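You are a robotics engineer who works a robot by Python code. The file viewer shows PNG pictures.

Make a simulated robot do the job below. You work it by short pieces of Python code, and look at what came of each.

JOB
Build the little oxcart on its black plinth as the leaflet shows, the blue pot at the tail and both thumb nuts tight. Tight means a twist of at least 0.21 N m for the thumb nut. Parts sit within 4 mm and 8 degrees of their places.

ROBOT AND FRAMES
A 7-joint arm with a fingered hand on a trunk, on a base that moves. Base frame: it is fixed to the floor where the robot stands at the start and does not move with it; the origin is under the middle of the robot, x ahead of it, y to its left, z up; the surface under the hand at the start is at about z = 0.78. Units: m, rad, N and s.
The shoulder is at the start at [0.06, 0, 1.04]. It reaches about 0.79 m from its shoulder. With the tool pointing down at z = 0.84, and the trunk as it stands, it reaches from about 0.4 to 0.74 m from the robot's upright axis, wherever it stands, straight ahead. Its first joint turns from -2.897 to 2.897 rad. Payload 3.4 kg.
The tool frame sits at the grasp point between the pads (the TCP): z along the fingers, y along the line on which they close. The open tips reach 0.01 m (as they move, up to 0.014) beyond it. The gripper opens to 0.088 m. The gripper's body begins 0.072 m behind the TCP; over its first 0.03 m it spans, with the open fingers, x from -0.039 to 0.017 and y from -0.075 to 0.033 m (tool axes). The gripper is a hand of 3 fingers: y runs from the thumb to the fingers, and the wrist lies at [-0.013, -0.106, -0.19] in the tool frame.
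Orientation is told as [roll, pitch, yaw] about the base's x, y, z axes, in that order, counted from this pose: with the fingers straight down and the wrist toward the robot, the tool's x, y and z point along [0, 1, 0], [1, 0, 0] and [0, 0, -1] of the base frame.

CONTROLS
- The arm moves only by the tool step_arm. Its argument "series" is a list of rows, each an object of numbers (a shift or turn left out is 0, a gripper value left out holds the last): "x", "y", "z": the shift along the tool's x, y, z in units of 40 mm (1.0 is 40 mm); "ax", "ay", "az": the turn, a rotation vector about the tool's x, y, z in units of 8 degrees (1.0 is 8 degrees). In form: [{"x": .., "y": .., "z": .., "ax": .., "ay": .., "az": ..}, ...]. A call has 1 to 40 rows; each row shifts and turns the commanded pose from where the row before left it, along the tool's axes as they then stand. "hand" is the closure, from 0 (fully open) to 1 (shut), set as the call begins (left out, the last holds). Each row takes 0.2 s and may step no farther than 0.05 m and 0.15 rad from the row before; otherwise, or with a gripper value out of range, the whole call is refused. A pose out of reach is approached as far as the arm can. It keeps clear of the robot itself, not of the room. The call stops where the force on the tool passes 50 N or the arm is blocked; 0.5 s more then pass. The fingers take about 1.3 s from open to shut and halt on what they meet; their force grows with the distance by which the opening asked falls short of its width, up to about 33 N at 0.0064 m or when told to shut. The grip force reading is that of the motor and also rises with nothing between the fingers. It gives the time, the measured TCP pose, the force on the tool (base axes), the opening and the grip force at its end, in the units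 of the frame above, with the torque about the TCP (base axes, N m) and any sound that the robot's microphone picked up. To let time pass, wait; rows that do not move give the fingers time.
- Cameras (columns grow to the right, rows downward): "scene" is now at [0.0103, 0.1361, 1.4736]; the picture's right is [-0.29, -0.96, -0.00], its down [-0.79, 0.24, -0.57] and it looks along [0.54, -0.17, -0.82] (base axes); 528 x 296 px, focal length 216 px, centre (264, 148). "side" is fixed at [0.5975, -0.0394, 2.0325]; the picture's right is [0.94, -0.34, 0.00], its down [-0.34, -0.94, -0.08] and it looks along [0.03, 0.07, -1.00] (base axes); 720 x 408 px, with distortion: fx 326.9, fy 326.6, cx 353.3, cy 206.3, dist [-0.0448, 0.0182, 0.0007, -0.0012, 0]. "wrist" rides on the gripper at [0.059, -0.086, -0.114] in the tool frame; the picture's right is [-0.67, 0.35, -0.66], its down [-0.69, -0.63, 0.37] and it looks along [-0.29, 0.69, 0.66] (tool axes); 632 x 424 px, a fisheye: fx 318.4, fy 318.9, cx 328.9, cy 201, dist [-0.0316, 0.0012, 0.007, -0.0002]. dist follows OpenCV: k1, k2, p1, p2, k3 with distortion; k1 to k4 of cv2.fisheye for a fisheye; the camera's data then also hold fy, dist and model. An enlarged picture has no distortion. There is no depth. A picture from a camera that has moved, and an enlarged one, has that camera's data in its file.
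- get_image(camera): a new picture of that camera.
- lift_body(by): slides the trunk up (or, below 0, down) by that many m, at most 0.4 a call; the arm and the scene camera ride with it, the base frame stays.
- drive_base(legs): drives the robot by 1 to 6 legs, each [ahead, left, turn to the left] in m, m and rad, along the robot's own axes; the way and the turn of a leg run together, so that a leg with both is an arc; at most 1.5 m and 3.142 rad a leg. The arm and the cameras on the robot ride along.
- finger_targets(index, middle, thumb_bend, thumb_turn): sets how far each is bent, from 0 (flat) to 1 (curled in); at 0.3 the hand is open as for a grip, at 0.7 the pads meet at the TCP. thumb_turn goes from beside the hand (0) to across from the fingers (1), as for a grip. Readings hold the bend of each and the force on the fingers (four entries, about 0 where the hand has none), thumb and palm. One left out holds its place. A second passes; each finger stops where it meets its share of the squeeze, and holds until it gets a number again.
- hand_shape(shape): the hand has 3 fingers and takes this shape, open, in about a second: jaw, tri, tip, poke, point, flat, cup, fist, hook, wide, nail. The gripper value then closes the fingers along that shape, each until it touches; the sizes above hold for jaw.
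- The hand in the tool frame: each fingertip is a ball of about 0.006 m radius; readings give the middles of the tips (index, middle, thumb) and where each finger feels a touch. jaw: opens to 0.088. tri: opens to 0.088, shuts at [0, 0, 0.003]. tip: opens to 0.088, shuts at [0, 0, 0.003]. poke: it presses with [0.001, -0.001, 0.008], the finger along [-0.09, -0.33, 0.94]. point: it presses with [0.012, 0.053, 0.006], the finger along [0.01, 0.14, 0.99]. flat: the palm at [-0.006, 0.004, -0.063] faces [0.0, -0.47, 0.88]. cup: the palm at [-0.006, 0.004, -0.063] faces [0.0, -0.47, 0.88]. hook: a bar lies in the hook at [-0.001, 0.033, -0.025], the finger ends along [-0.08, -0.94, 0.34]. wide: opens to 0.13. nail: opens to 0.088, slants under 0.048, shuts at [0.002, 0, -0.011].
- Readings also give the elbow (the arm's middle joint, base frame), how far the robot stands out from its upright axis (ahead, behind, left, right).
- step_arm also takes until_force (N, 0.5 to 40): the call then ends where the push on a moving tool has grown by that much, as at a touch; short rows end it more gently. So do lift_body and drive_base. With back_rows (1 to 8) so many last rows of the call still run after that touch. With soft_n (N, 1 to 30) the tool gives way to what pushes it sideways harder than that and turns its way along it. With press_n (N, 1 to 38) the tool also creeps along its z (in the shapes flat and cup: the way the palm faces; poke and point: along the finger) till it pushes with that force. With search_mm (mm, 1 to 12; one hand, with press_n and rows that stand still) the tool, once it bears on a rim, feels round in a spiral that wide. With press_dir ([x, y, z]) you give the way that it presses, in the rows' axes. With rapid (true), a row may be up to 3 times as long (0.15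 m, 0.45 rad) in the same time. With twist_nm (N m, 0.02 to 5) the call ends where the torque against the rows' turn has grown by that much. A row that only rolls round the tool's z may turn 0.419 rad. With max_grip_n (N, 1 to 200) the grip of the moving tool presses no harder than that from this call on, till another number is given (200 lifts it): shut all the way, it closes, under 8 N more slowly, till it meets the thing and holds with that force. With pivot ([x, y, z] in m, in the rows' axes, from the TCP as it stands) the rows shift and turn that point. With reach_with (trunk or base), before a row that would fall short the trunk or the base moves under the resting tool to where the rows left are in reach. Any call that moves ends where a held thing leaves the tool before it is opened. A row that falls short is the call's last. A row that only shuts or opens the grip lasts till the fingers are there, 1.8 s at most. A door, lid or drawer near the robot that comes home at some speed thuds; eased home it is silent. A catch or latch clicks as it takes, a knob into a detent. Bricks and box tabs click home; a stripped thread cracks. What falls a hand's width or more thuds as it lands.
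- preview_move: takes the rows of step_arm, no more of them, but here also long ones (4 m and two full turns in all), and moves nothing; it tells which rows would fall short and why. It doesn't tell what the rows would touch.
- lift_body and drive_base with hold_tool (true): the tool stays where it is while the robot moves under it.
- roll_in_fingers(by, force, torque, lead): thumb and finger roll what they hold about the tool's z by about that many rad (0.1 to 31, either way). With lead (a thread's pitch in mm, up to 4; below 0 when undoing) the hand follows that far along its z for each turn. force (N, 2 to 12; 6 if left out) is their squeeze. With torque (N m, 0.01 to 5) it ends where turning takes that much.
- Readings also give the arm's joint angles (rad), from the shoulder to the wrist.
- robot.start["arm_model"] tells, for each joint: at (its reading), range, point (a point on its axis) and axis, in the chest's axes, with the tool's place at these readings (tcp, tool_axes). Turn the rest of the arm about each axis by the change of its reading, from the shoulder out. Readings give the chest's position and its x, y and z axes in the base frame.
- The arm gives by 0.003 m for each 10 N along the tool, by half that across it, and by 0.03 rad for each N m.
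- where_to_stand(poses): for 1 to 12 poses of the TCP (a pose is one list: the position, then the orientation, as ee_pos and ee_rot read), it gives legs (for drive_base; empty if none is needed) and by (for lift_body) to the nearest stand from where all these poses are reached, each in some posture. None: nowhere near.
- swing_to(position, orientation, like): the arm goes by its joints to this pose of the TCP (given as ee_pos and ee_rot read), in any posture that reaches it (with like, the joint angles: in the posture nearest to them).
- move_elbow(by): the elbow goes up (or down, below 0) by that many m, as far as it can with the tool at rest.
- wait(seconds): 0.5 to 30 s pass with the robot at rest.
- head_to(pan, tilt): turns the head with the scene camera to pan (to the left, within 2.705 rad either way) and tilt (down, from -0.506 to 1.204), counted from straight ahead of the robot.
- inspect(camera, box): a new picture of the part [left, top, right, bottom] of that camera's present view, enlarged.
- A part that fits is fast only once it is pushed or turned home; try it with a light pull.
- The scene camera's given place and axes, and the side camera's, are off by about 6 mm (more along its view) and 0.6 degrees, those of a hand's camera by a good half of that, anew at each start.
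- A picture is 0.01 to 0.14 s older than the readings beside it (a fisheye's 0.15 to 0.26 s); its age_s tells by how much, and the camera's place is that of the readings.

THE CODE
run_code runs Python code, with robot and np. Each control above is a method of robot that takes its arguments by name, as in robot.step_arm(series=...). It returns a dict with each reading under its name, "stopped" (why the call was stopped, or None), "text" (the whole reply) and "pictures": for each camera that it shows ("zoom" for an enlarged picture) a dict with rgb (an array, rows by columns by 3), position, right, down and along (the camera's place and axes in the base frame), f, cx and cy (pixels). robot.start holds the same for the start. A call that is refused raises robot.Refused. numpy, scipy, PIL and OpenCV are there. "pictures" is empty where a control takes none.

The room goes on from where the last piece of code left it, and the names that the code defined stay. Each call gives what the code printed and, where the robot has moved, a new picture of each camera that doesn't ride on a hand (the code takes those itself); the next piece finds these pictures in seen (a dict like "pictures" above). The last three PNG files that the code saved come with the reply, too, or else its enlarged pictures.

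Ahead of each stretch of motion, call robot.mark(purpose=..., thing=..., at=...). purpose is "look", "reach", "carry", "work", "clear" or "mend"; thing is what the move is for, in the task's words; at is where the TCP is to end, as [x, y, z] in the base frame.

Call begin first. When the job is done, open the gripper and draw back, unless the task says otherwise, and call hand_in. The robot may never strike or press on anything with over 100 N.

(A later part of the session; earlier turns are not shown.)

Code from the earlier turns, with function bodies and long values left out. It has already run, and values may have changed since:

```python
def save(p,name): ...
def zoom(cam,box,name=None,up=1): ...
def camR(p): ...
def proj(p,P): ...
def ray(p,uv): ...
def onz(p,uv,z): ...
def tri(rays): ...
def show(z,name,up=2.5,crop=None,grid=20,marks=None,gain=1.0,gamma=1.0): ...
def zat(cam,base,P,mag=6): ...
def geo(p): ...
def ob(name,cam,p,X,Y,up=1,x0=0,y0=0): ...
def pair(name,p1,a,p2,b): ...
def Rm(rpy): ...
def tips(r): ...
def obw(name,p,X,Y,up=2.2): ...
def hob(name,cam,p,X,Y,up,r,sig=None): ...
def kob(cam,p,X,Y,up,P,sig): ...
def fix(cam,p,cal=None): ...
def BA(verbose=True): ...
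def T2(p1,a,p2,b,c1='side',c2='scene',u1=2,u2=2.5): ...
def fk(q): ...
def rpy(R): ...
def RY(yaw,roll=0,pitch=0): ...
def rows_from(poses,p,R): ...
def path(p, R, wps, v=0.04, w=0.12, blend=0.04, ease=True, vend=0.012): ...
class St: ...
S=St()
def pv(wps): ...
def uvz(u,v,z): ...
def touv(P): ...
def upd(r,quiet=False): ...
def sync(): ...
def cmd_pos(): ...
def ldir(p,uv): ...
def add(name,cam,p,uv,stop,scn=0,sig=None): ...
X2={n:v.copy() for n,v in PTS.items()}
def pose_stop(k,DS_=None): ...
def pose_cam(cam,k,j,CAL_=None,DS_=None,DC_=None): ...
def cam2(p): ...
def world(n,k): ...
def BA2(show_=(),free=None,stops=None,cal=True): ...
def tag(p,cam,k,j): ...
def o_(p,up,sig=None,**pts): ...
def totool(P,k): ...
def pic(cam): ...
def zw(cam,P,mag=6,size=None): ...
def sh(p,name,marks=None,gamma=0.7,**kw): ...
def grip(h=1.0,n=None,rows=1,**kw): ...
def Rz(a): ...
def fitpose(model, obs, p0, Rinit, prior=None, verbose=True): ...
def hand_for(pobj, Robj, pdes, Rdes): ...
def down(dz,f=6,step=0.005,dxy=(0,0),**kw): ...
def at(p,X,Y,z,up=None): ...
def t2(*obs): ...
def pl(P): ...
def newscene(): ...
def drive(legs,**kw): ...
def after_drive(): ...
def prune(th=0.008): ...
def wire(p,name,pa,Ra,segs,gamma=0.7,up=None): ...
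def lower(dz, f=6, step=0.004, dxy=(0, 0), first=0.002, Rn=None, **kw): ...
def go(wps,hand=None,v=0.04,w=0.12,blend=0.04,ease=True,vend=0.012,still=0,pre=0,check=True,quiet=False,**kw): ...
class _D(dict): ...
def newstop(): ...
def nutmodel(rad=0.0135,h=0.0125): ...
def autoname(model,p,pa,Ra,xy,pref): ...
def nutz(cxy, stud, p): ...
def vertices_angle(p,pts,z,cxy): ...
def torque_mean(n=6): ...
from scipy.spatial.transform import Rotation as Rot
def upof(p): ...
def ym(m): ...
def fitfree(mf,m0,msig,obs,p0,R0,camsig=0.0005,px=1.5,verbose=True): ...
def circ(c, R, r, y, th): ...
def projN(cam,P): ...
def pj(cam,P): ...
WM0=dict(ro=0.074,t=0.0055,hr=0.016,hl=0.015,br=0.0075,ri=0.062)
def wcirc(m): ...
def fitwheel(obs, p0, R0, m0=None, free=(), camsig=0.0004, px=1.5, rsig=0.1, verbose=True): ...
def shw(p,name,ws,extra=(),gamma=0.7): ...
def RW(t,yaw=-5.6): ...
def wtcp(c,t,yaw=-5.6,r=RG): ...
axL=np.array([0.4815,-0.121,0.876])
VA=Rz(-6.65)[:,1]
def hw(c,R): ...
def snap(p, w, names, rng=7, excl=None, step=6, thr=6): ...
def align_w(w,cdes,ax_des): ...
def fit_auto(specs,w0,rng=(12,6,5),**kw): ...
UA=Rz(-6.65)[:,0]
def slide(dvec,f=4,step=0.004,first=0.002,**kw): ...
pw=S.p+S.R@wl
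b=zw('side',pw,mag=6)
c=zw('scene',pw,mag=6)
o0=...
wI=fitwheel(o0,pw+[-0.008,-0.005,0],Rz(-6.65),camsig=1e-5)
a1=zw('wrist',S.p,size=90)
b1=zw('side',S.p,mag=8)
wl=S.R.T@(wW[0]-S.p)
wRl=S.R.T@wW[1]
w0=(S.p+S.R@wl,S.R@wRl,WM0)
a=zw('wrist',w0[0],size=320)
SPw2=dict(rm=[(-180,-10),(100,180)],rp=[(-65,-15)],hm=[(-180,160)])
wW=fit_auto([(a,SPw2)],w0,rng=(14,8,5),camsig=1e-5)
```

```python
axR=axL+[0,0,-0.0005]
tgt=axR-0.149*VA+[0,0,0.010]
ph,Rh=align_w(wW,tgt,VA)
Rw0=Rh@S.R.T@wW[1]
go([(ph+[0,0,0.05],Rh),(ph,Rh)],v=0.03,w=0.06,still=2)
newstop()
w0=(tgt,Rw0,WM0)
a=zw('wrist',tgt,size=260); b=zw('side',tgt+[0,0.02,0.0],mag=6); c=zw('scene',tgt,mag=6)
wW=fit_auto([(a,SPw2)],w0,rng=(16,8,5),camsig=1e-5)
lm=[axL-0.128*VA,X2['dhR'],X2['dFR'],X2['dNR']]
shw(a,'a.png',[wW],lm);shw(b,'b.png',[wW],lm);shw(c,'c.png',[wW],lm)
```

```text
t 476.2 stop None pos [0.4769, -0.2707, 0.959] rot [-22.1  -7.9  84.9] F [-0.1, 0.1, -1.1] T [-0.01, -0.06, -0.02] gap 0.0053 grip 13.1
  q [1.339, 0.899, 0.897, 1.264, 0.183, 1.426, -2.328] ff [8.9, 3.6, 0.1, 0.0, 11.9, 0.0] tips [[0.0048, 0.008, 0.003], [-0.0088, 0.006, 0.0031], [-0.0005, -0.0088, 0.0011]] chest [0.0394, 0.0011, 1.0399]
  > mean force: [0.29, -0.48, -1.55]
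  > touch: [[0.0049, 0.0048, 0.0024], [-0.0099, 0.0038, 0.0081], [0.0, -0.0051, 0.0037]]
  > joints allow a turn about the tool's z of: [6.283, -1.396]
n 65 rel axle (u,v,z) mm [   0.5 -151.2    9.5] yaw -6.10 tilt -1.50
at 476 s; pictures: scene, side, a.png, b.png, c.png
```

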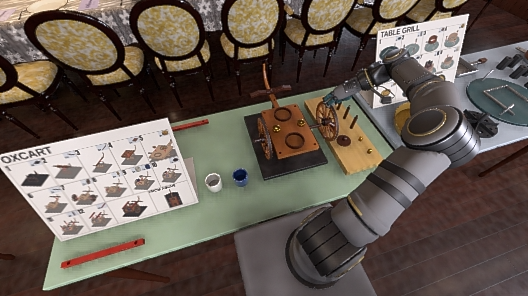

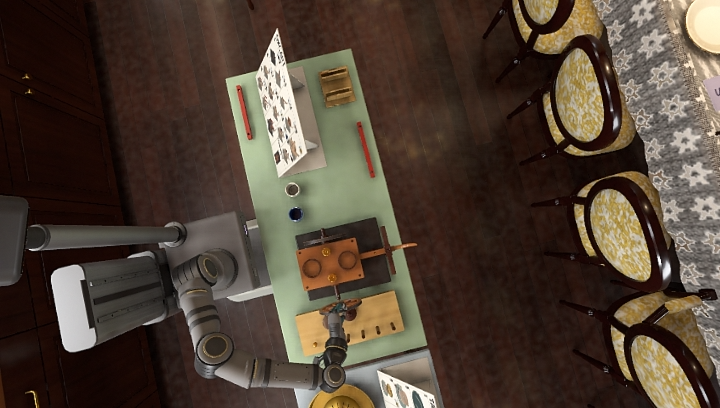

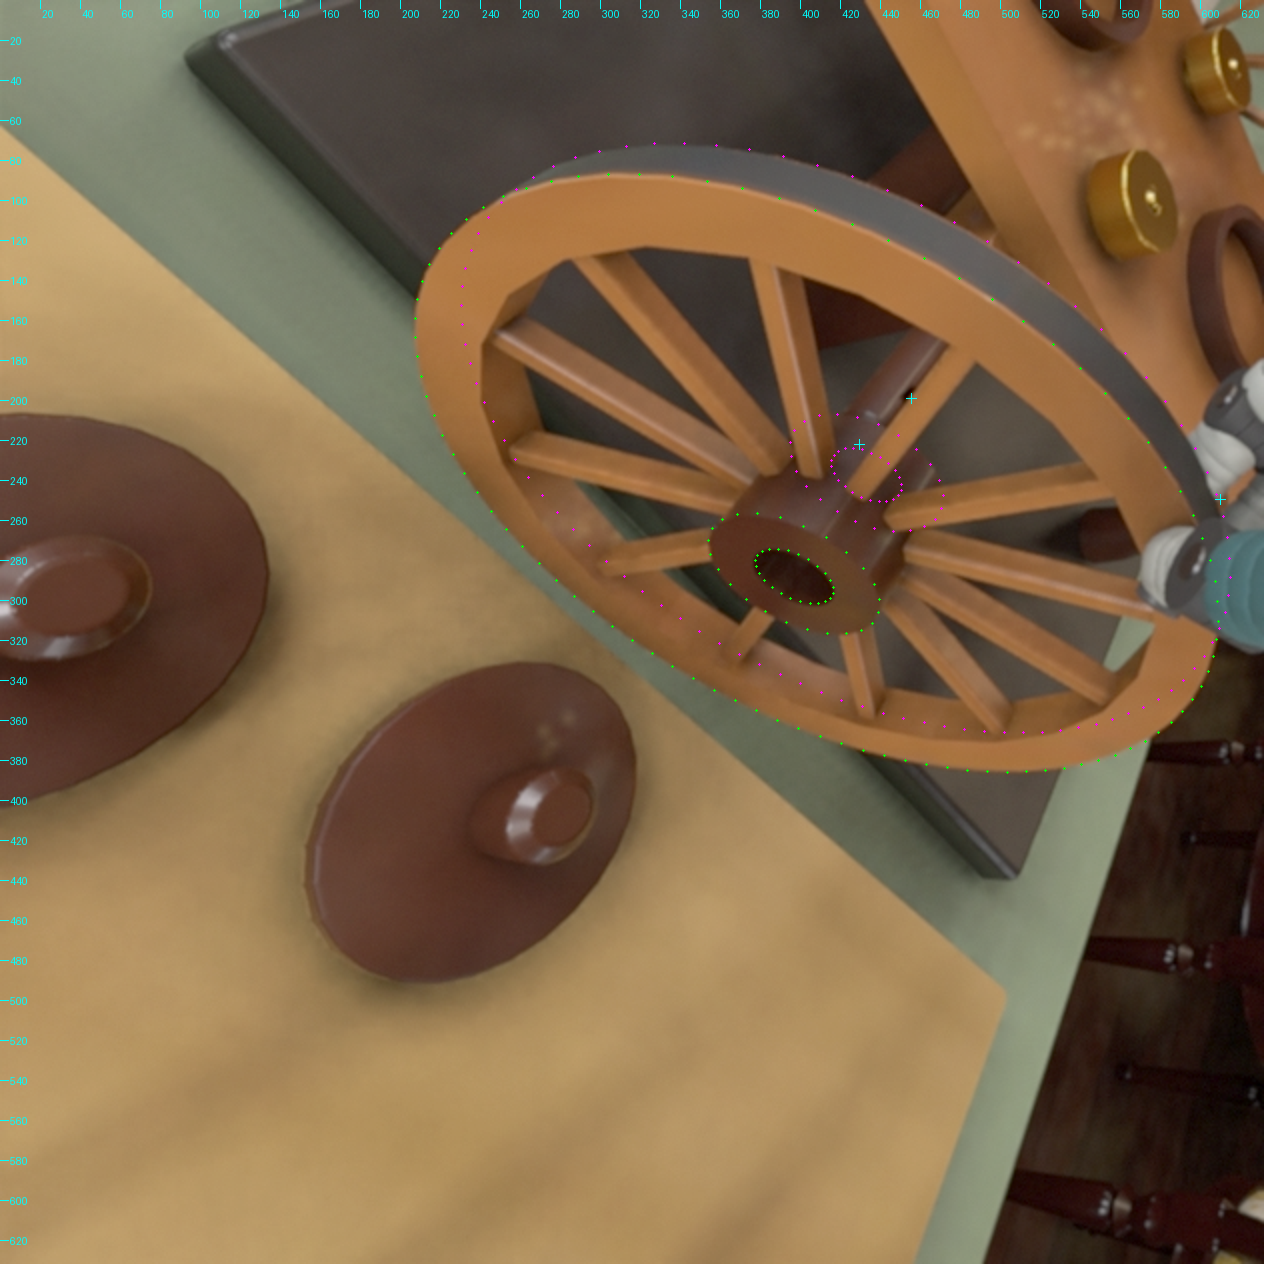

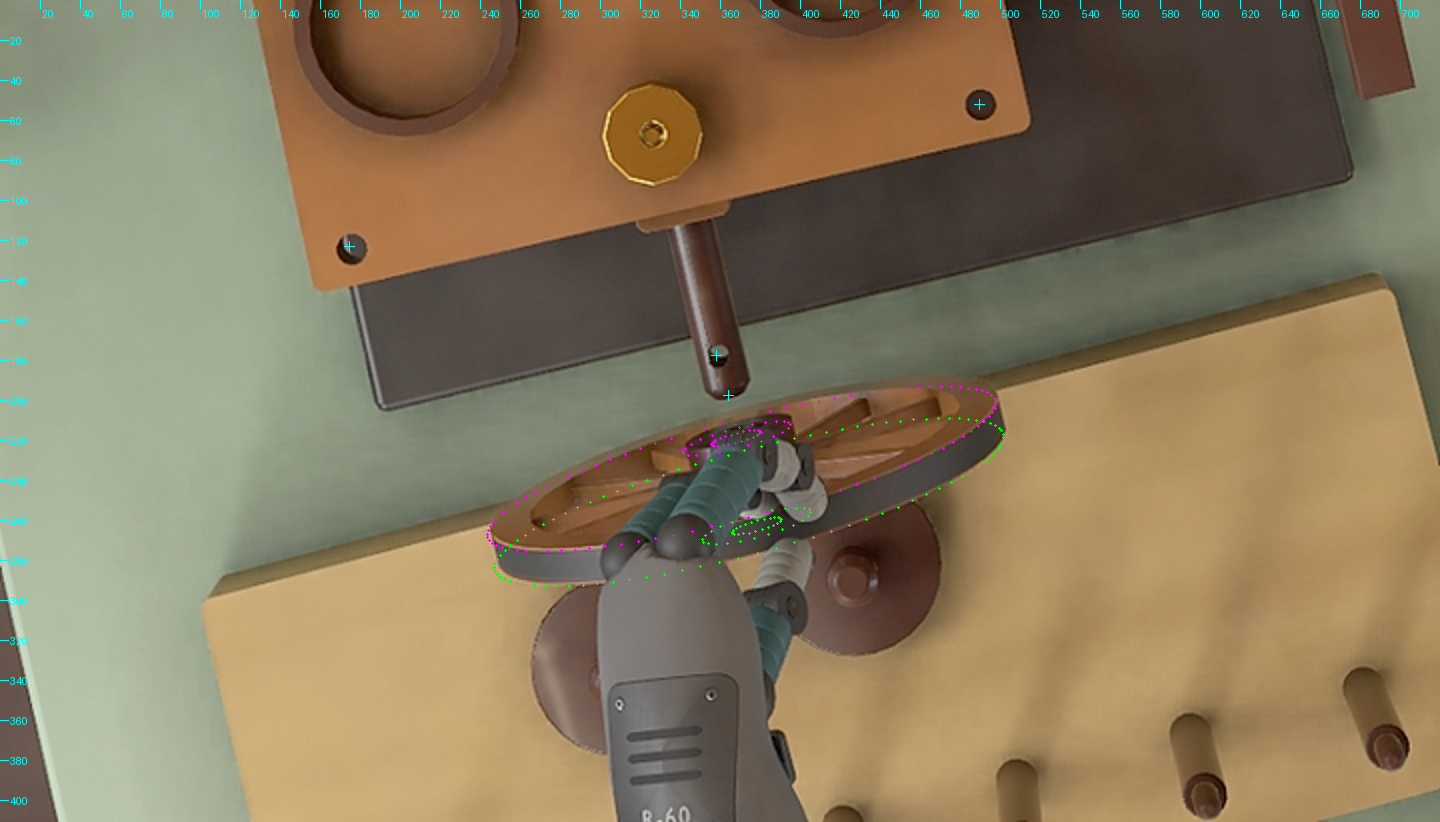

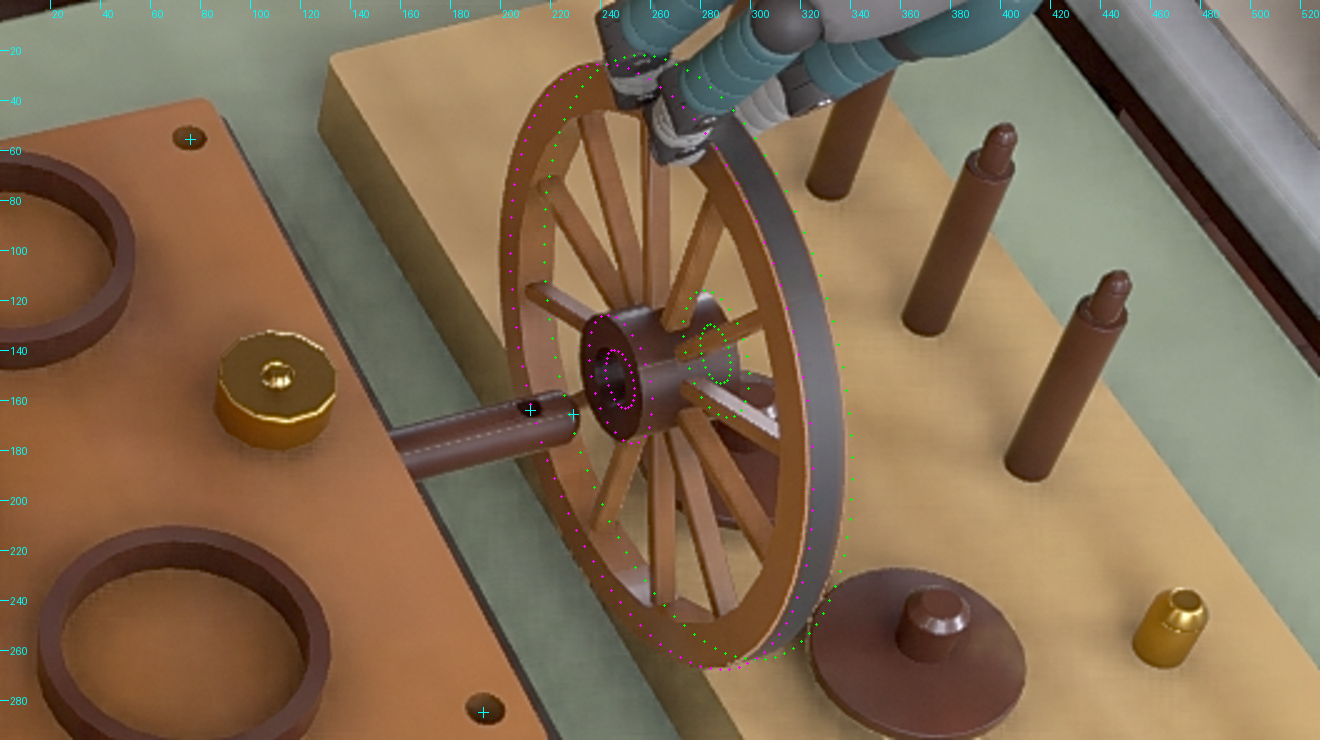

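```python
SPb2=dict(rp=[(90,270),(30,90),(-90,-45)],rm=[(30,80),(-80,-50)]); SPc2=dict(rp=[(50,310)],rm=[(-100,-40)],bp=[(0,340)],hp=[(0,340)])
w0=(wW[0]+0.0018*VA,wW[1],WM0)
wS=fit_auto([(b,SPb2),(c,SPc2)],w0,rng=(8,6,5),camsig=0.0003)
tgt=axL-0.145*VA+[0,0,-0.0006]-0.0002*UA
ph,Rh=align_w(wS,tgt,VA); Rw0=Rh@S.R.T@wS[1]
go([(ph,Rh)],v=0.01,w=0.04,still=2)
newstop()
w0=(tgt,Rw0,WM0)
a=zw('wrist',tgt,size=260); b=zw('side',tgt+[0,0.02,0.0],mag=6); c=zw('scene',tgt,mag=6)
wW=fit_auto([(a,SPw2)],w0,rng=(16,8,5),camsig=1e-5)
wS=fit_auto([(b,SPb2),(c,SPc2)],w0,rng=(10,6,5),camsig=0.0003)
shw(a,'a.png',[wW],lm);shw(b,'b.png',[wS],lm);shw(c,'c.png',[wS],lm)
```

```text
n 138 rel axle (u,v,z) mm [   2.  -149.7    8.5] yaw -6.02 tilt -0.15
t 477.1 stop None pos [0.4753, -0.2656, 0.9507] rot [-22.1  -7.9  84.3] F [-2.0, 0.0, -1.6] T [0.02, 0.02, 0.01] gap 0.0055 grip 12.7
  q [1.354, 0.894, 0.897, 1.314, 0.187, 1.384, -2.34] ff [8.9, 3.5, 0.0, 0.0, 11.7, 0.0] tips [[0.0048, 0.008, 0.003], [-0.0088, 0.0072, 0.0024], [-0.0005, -0.0088, 0.0011]] chest [0.0394, 0.0011, 1.0399]
  > mean force: [-0.19, 0.05, -1.49]
  > touch: [[0.0042, 0.0056, 0.0014], [-0.0098, 0.0039, 0.008], [-0.0002, -0.0045, 0.0025]]
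  > joints allow a turn about the tool's z of: [1.745, -1.396]
n 69 rel axle (u,v,z) mm [   0.1 -144.2    0.3] yaw -6.49 tilt 1.02
n 141 rel axle (u,v,z) mm [   1.6 -145.5   -1.1] yaw -6.40 tilt 0.25
at 477 s; pictures: scene, side, a.png, b.png, c.png
```

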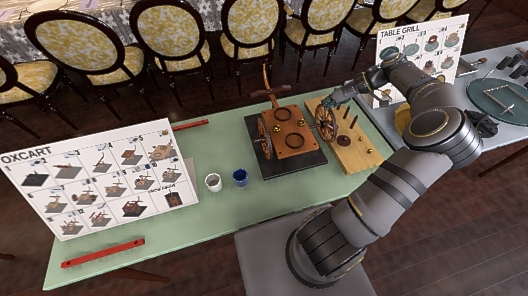

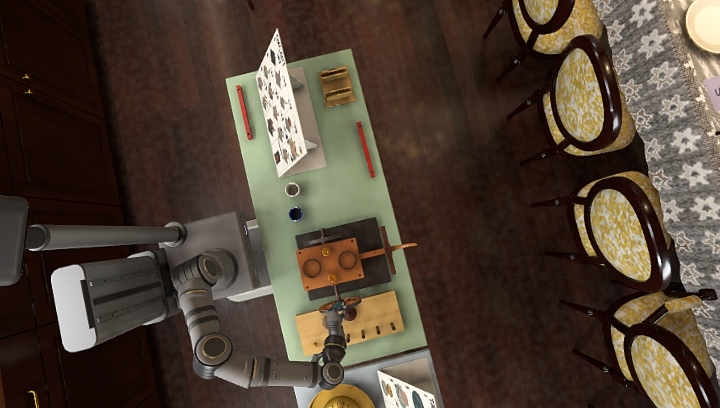

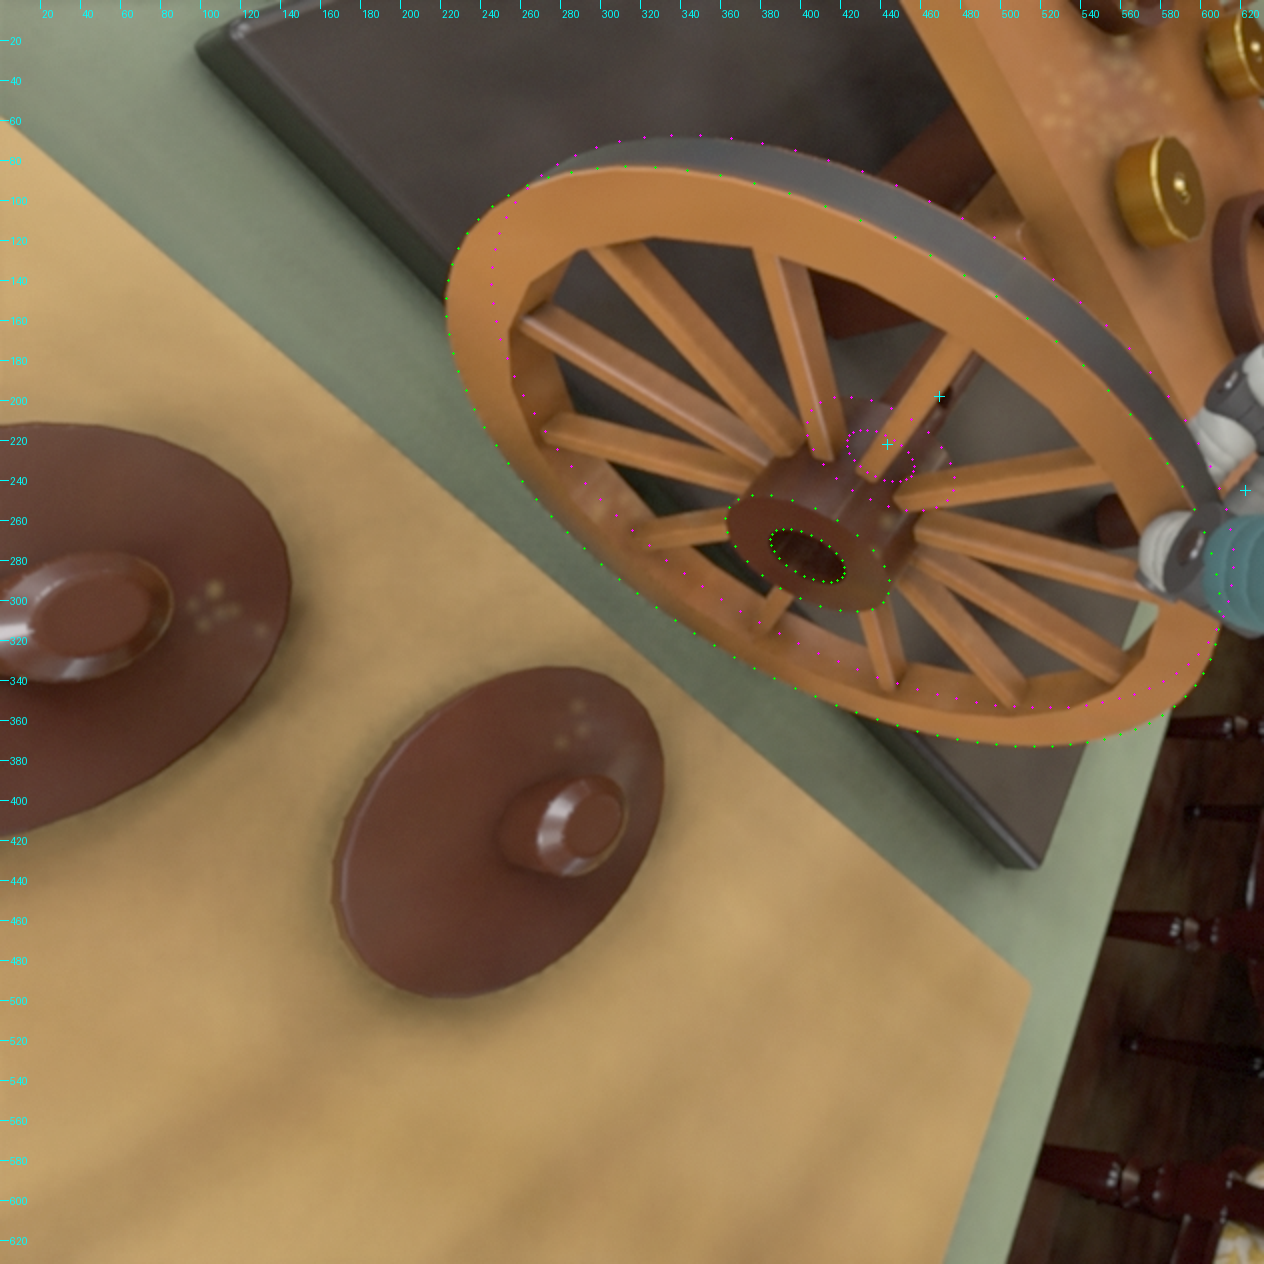

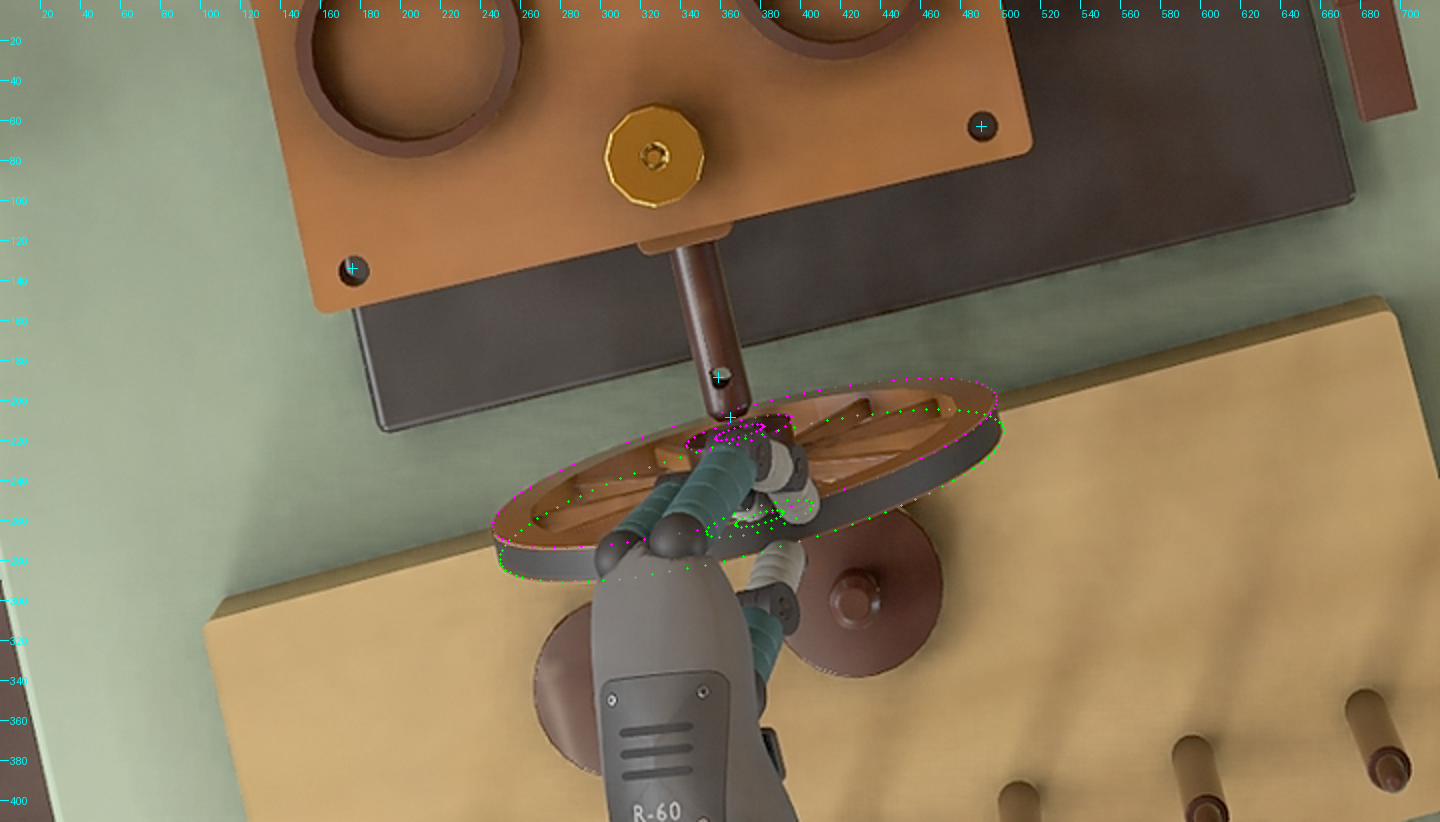

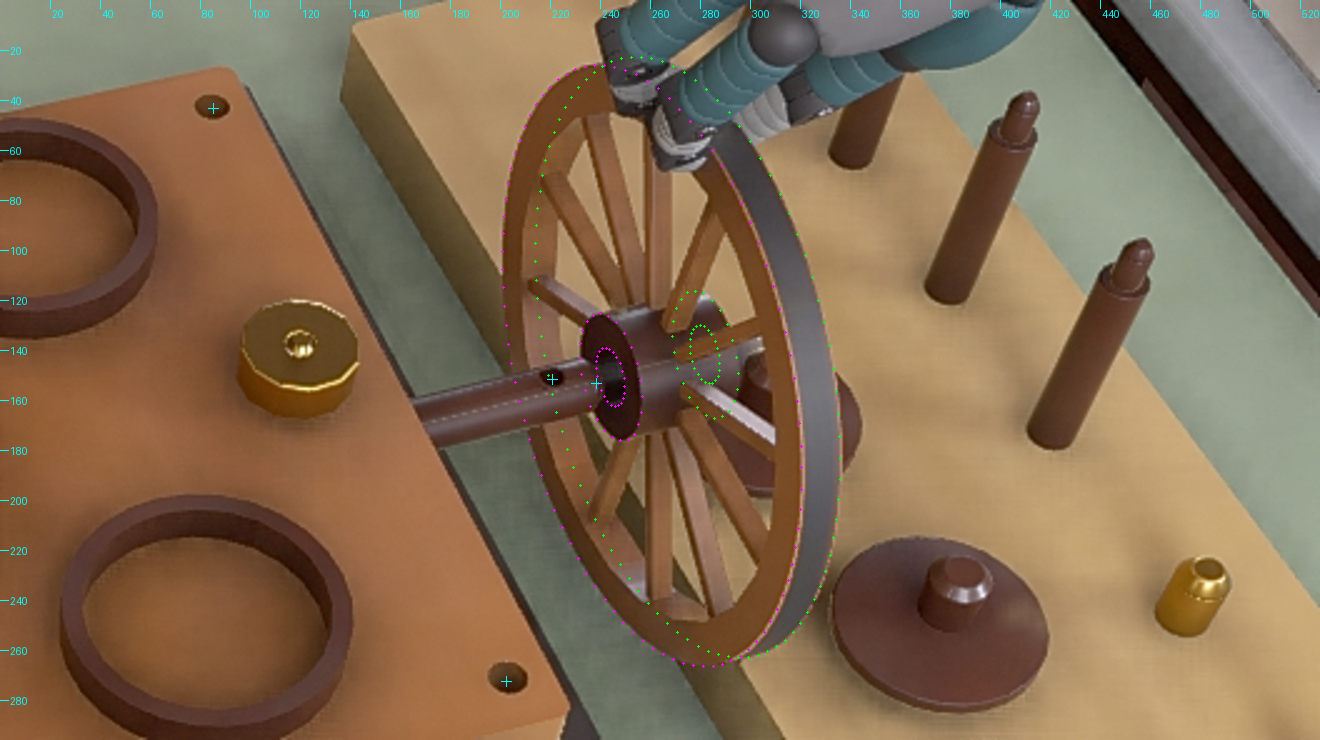

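```python
go([(S.p-0.0017*UA+0.001*VA+[0,0,0.0005],None)],v=0.01,quiet=True)
p0=S.p.copy()
slide(0.0565*VA,f=3.5)
newstop()
pw=axL+(-0.1445+(S.p-p0)@VA)*VA+[0,0,-0.001]; print((pw-axL)@VA)
w0=(pw,Rw0,WM0)
a=zw('wrist',pw,size=260); b=zw('side',pw+[0,0.02,0.0],mag=6); c=zw('scene',pw,mag=6)
wW=fit_auto([(a,SPw2)],w0,rng=(20,12,8,5),camsig=1e-5)
SPb3=dict(rp=[(30,90),(-90,-45)],rm=[(30,80),(-80,-50)]); SPc3=dict(rp=[(-90,-40)],rm=[(-100,-40)],hm=[(-80,0)])
shw(a,'a.png',[wW],lm);shw(b,'b.png',[wW],lm);shw(c,'c.png',[wW],lm)
```

```text
t 480.6 stop stopped in row 13: the force on the tool changed by as much as was asked; the commanded pose now lies on the row's line, as far along as the tool got pos [0.478, -0.2233, 0.9527] rot [-22.1  -8.4  84.2] F [-0.3, 0.5, 5.6] T [0.07, 0.0, 0.01] gap 0.0038 grip 4.6
  q [1.391, 0.806, 0.946, 1.494, 0.241, 1.279, -2.328] ff [7.2, 0.0, 0.0, 0.1, 4.1, 0.0] tips [[0.0049, 0.007, 0.0033], [-0.0092, 0.0029, 0.0016], [0.0009, -0.0057, 0.0017]] chest [0.039, 0.0016, 1.04]
  > touch: [[0.0058, 0.0052, 0.0056], -, [0.0027, -0.0022, 0.0045]]
  > joints allow a turn about the tool's z of: [1.571, -1.745]
  > stopped in row 13: the force on the tool changed by as much as was asked; the commanded pose now lies on the row's line, as far along as the tool got
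cmd [ 0.4775 -0.2241  0.9497] [165.8734  19.7389 161.5459]
slid 0.0412 of 0.0565
-0.10325383300304311
n 22 rel axle (u,v,z) mm [   0.3 -104.8    1.4] yaw -8.32 tilt 1.15
at 481 s; pictures: scene, side, a.png, b.png, c.png
```

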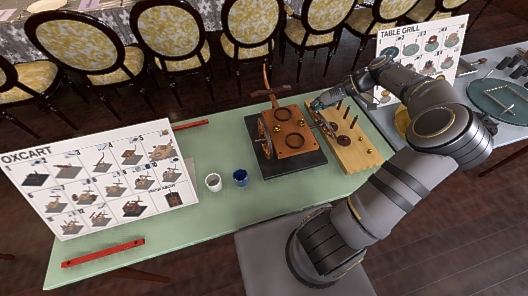

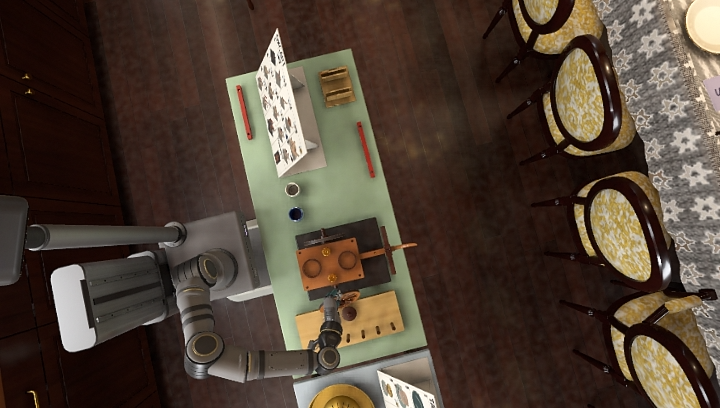

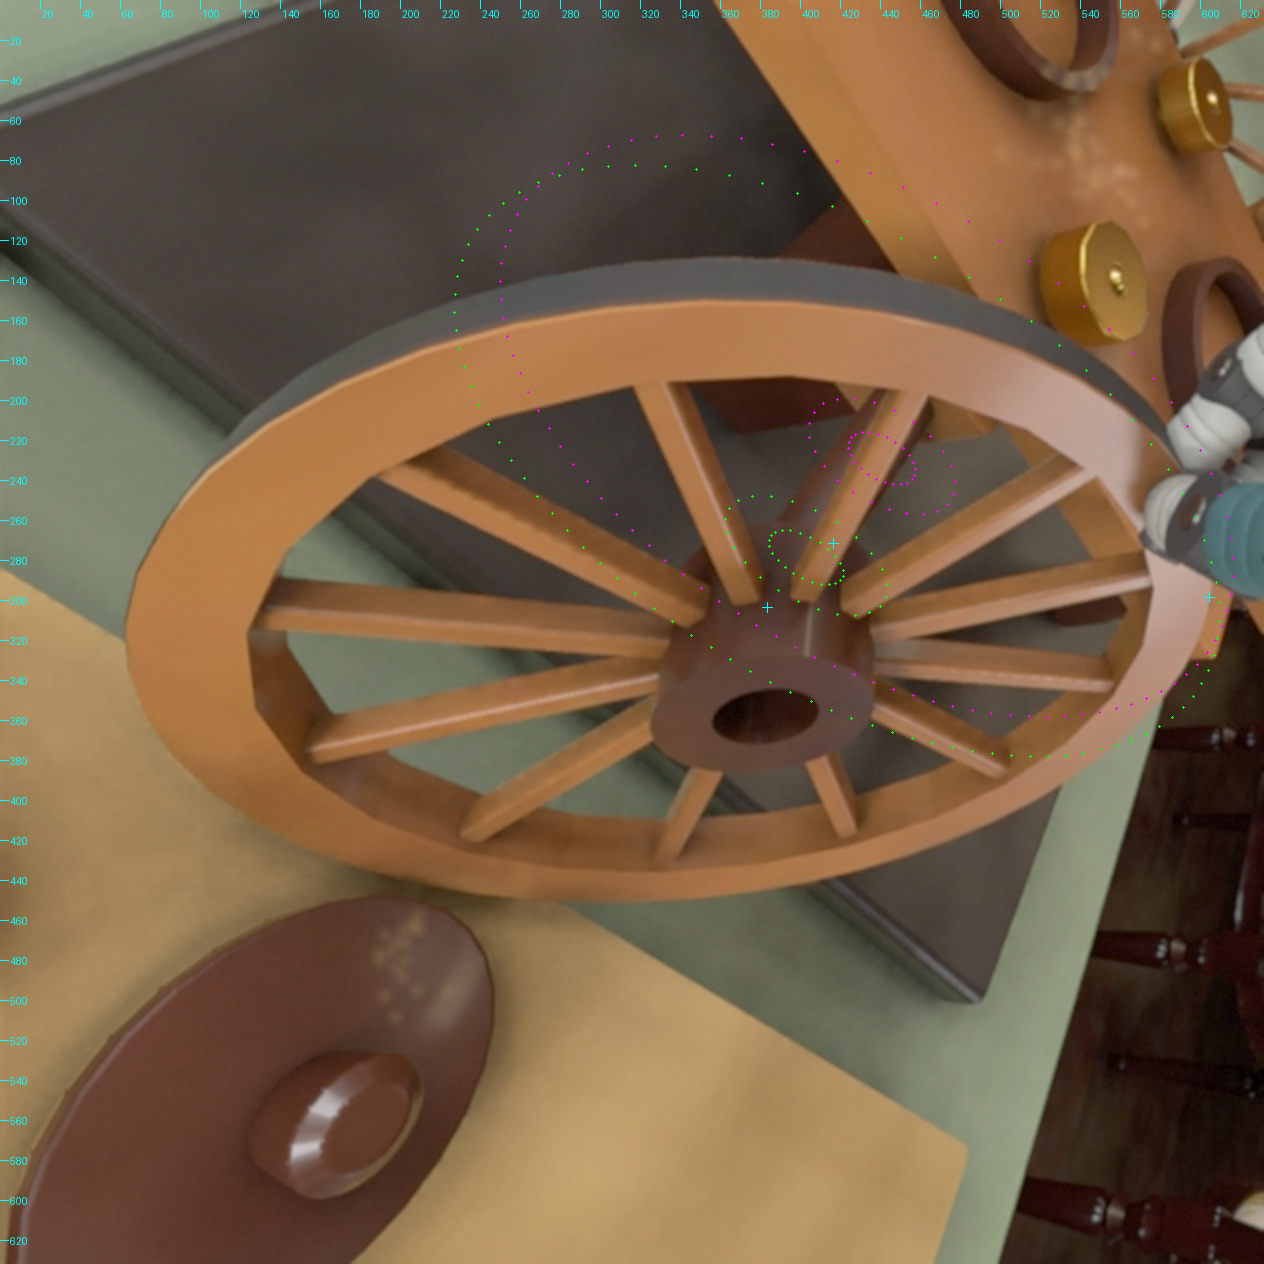

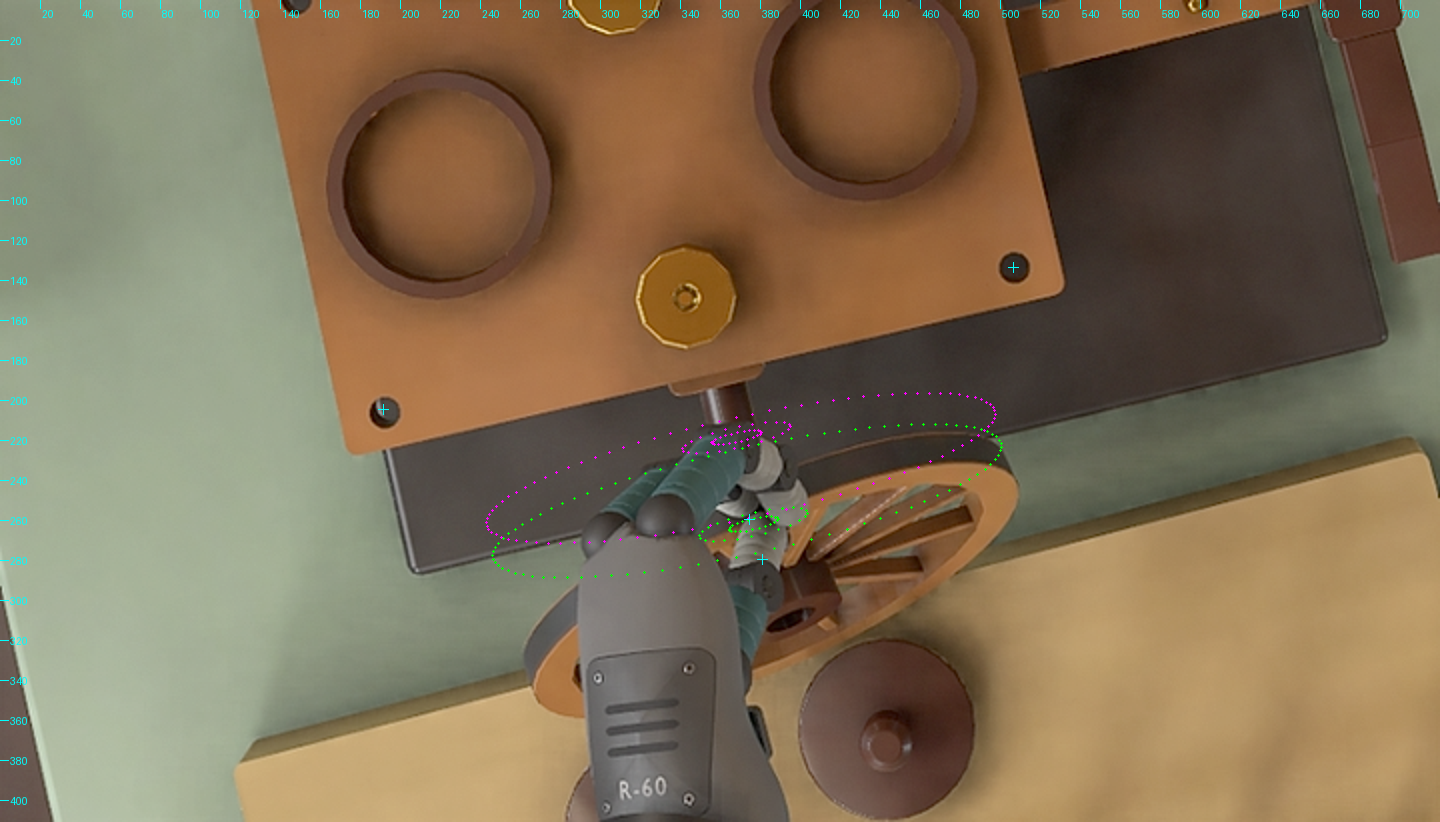

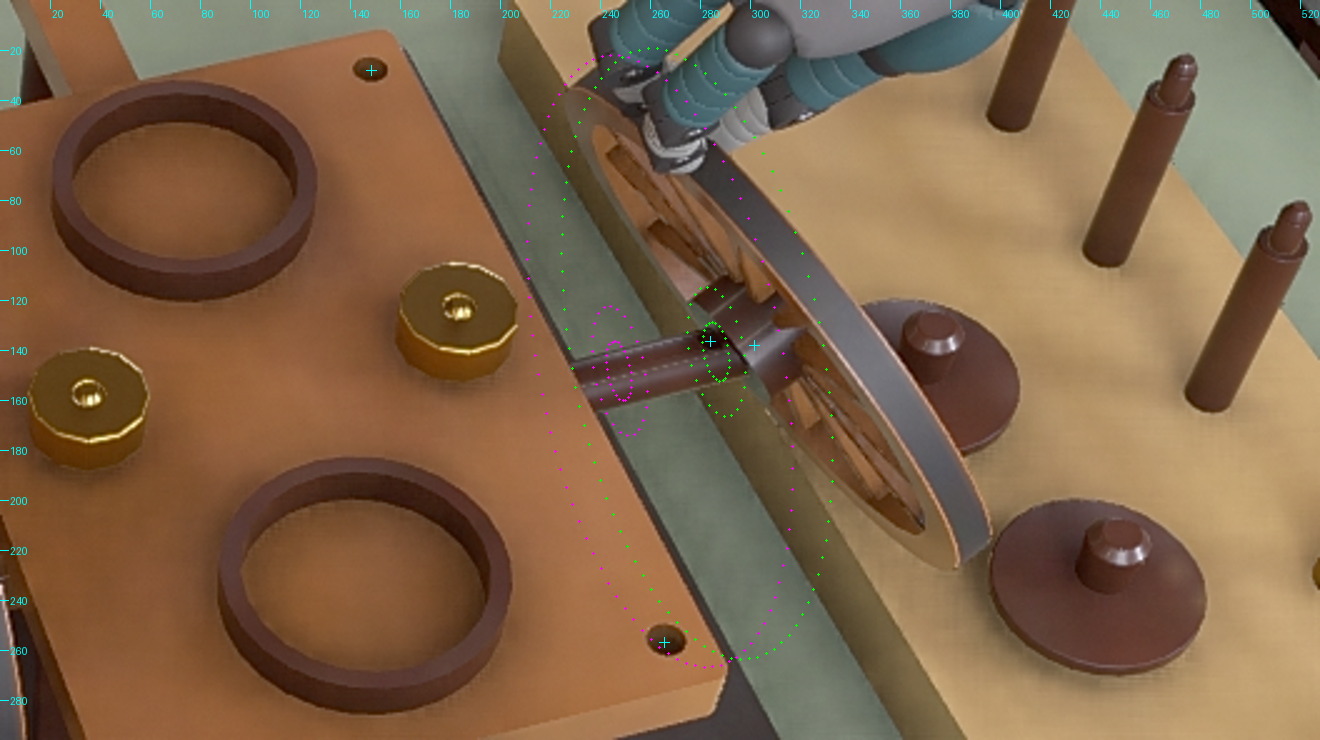

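```python
o0=[(a,'cm',[(765,716)]),(a,'rm',[(126,640),(170,510),(300,410),(500,330),(720,300),(900,315),(1050,373),(1200,640),(1130,740),(950,835),(750,885),(550,902),(350,872),(200,790)]),(a,'rp',[(500,290),(720,257),(900,272)]),
(b,'cm',[(790,619)]),(b,'rm',[(1018,495),(980,466),(900,468),(960,582),(860,638),(535,695),(570,716)]),(b,'rp',[(960,432),(880,440),(526,660)]),
(c,'rp',[(568,90),(760,270),(880,410),(957,565),(850,480),(650,270)]),(c,'rm',[(800,240),(930,400),(990,530)])]
R0=Rz(5)@Rot.from_euler('x',-25,degrees=True).as_matrix()
wI=fitwheel(o0,axL-0.137*VA,R0,rsig=0.5)
SPw3=dict(rm=[(-180,-10),(60,180)],rp=[(-80,-15)],hm=[(-180,160)],bm=[(0,340)])
wT=fit_auto([(a,SPw3),(b,dict(rm=[(30,170),(-120,-70)],rp=[(20,70)])),(c,dict(rp=[(-170,-30)],rm=[(-100,-30)]))],wI,rng=(8,5),camsig=0.0007)
def cf(P): return np.round(Rz(-6.65).T@(np.array(P)-axL)*1e3,1)
cW,RWh,_=wT
print('inner bore centre',cf(cW+RWh[:,1]*0.0127),'outer',cf(cW-RWh[:,1]*0.0127),'TCP',cf(S.p))
for nm,y in (('rm',-0.0048),('rp',0.0048)):
    P=circ(cW,RWh,0.0752,y,np.radians(np.arange(140,231,10))); print(nm,[tuple(cf(q)) for q in P])
for t in S.r['fingertips']:
    q=RWh.T@(S.p+S.R@np.array(t)-cW); print('tip: r %.1f axial %.1f ang %.0f'%(np.hypot(q[0],q[2])*1e3,q[1]*1e3,np.degrees(np.arctan2(q[0],q[2]))))
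shw(a,'a.png',[wT],lm);shw(b,'b.png',[wT],lm);shw(c,'c.png',[wT],lm)
```

```text
centre [ 0.4688 -0.2541  0.8801] sd [0.37 0.33 0.5 ] axis yaw 5.99 tilt(+v end up) -26.98 sd(tilt,yaw) [0.16 0.2 ]
{} shift [-0.29 -0.27 -0.09 -0.12  0.16 -0.06  0.73  0.08  0.16] res [ 2.5 -0.7 -4.2  2.6 -2.4  0.   2.   1.9 -7.9  3.6  7.5 -4.2 -8.  -1.3  3.7  0.5 -2.8  0.3  2.6  1.6  0.6 -1.5 -2.3  1.2  7.2  1.1 -0.1 -2.   0.5 -0.5 -2.9
 -0.   5.4 -3.2  1.3  9.8 -8.5 -0.2 -6.   1.4]
n 162 rel axle (u,v,z) mm [   2.5 -133.7    4.4] yaw 5.72 tilt -26.43
inner bore centre [   0.  -122.6   -1.3] outer [   4.9 -144.8   10. ] TCP [   8.  -102.9   73.7]
rm [(np.float64(55.8), np.float64(-152.8), np.float64(-45.3)), (np.float64(46.0), np.float64(-158.3), np.float64(-52.0)), (np.float64(34.9), np.float64(-163.3), np.float64(-56.9)), (np.float64(22.8), np.float64(-167.4), np.float64(-59.9)), (np.float64(10.1), np.float64(-170.7), np.float64(-60.8)), (np.float64(-2.7), np.float64(-173.0), np.float64(-59.7)), (np.float64(-15.4), np.float64(-174.2), np.float64(-56.6)), (np.float64(-27.5), np.float64(-174.3), np.float64(-51.6)), (np.float64(-38.7), np.float64(-173.3), np.float64(-44.8)), (np.float64(-48.6), np.float64(-171.2), np.float64(-36.5))]
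rp [(np.float64(54.0), np.float64(-144.4), np.float64(-49.6)), (np.float64(44.1), np.float64(-149.9), np.float64(-56.3)), (np.float64(33.0), np.float64(-154.9), np.float64(-61.2)), (np.float64(21.0), np.float64(-159.0), np.float64(-64.1)), (np.float64(8.3), np.float64(-162.3), np.float64(-65.1)), (np.float64(-4.6), np.float64(-164.6), np.float64(-64.0)), (np.float64(-17.2), np.float64(-165.8), np.float64(-60.9)), (np.float64(-29.3), np.float64(-165.9), np.float64(-55.9)), (np.float64(-40.5), np.float64(-164.9), np.float64(-49.1)), (np.float64(-50.4), np.float64(-162.8), np.float64(-40.8))]
tip: r 75.8 axial 4.1 ang 7
tip: r 80.3 axial -5.3 ang 15
tip: r 71.0 axial -8.4 ang 8
at 481 s; pictures: a.png, b.png, c.png
```

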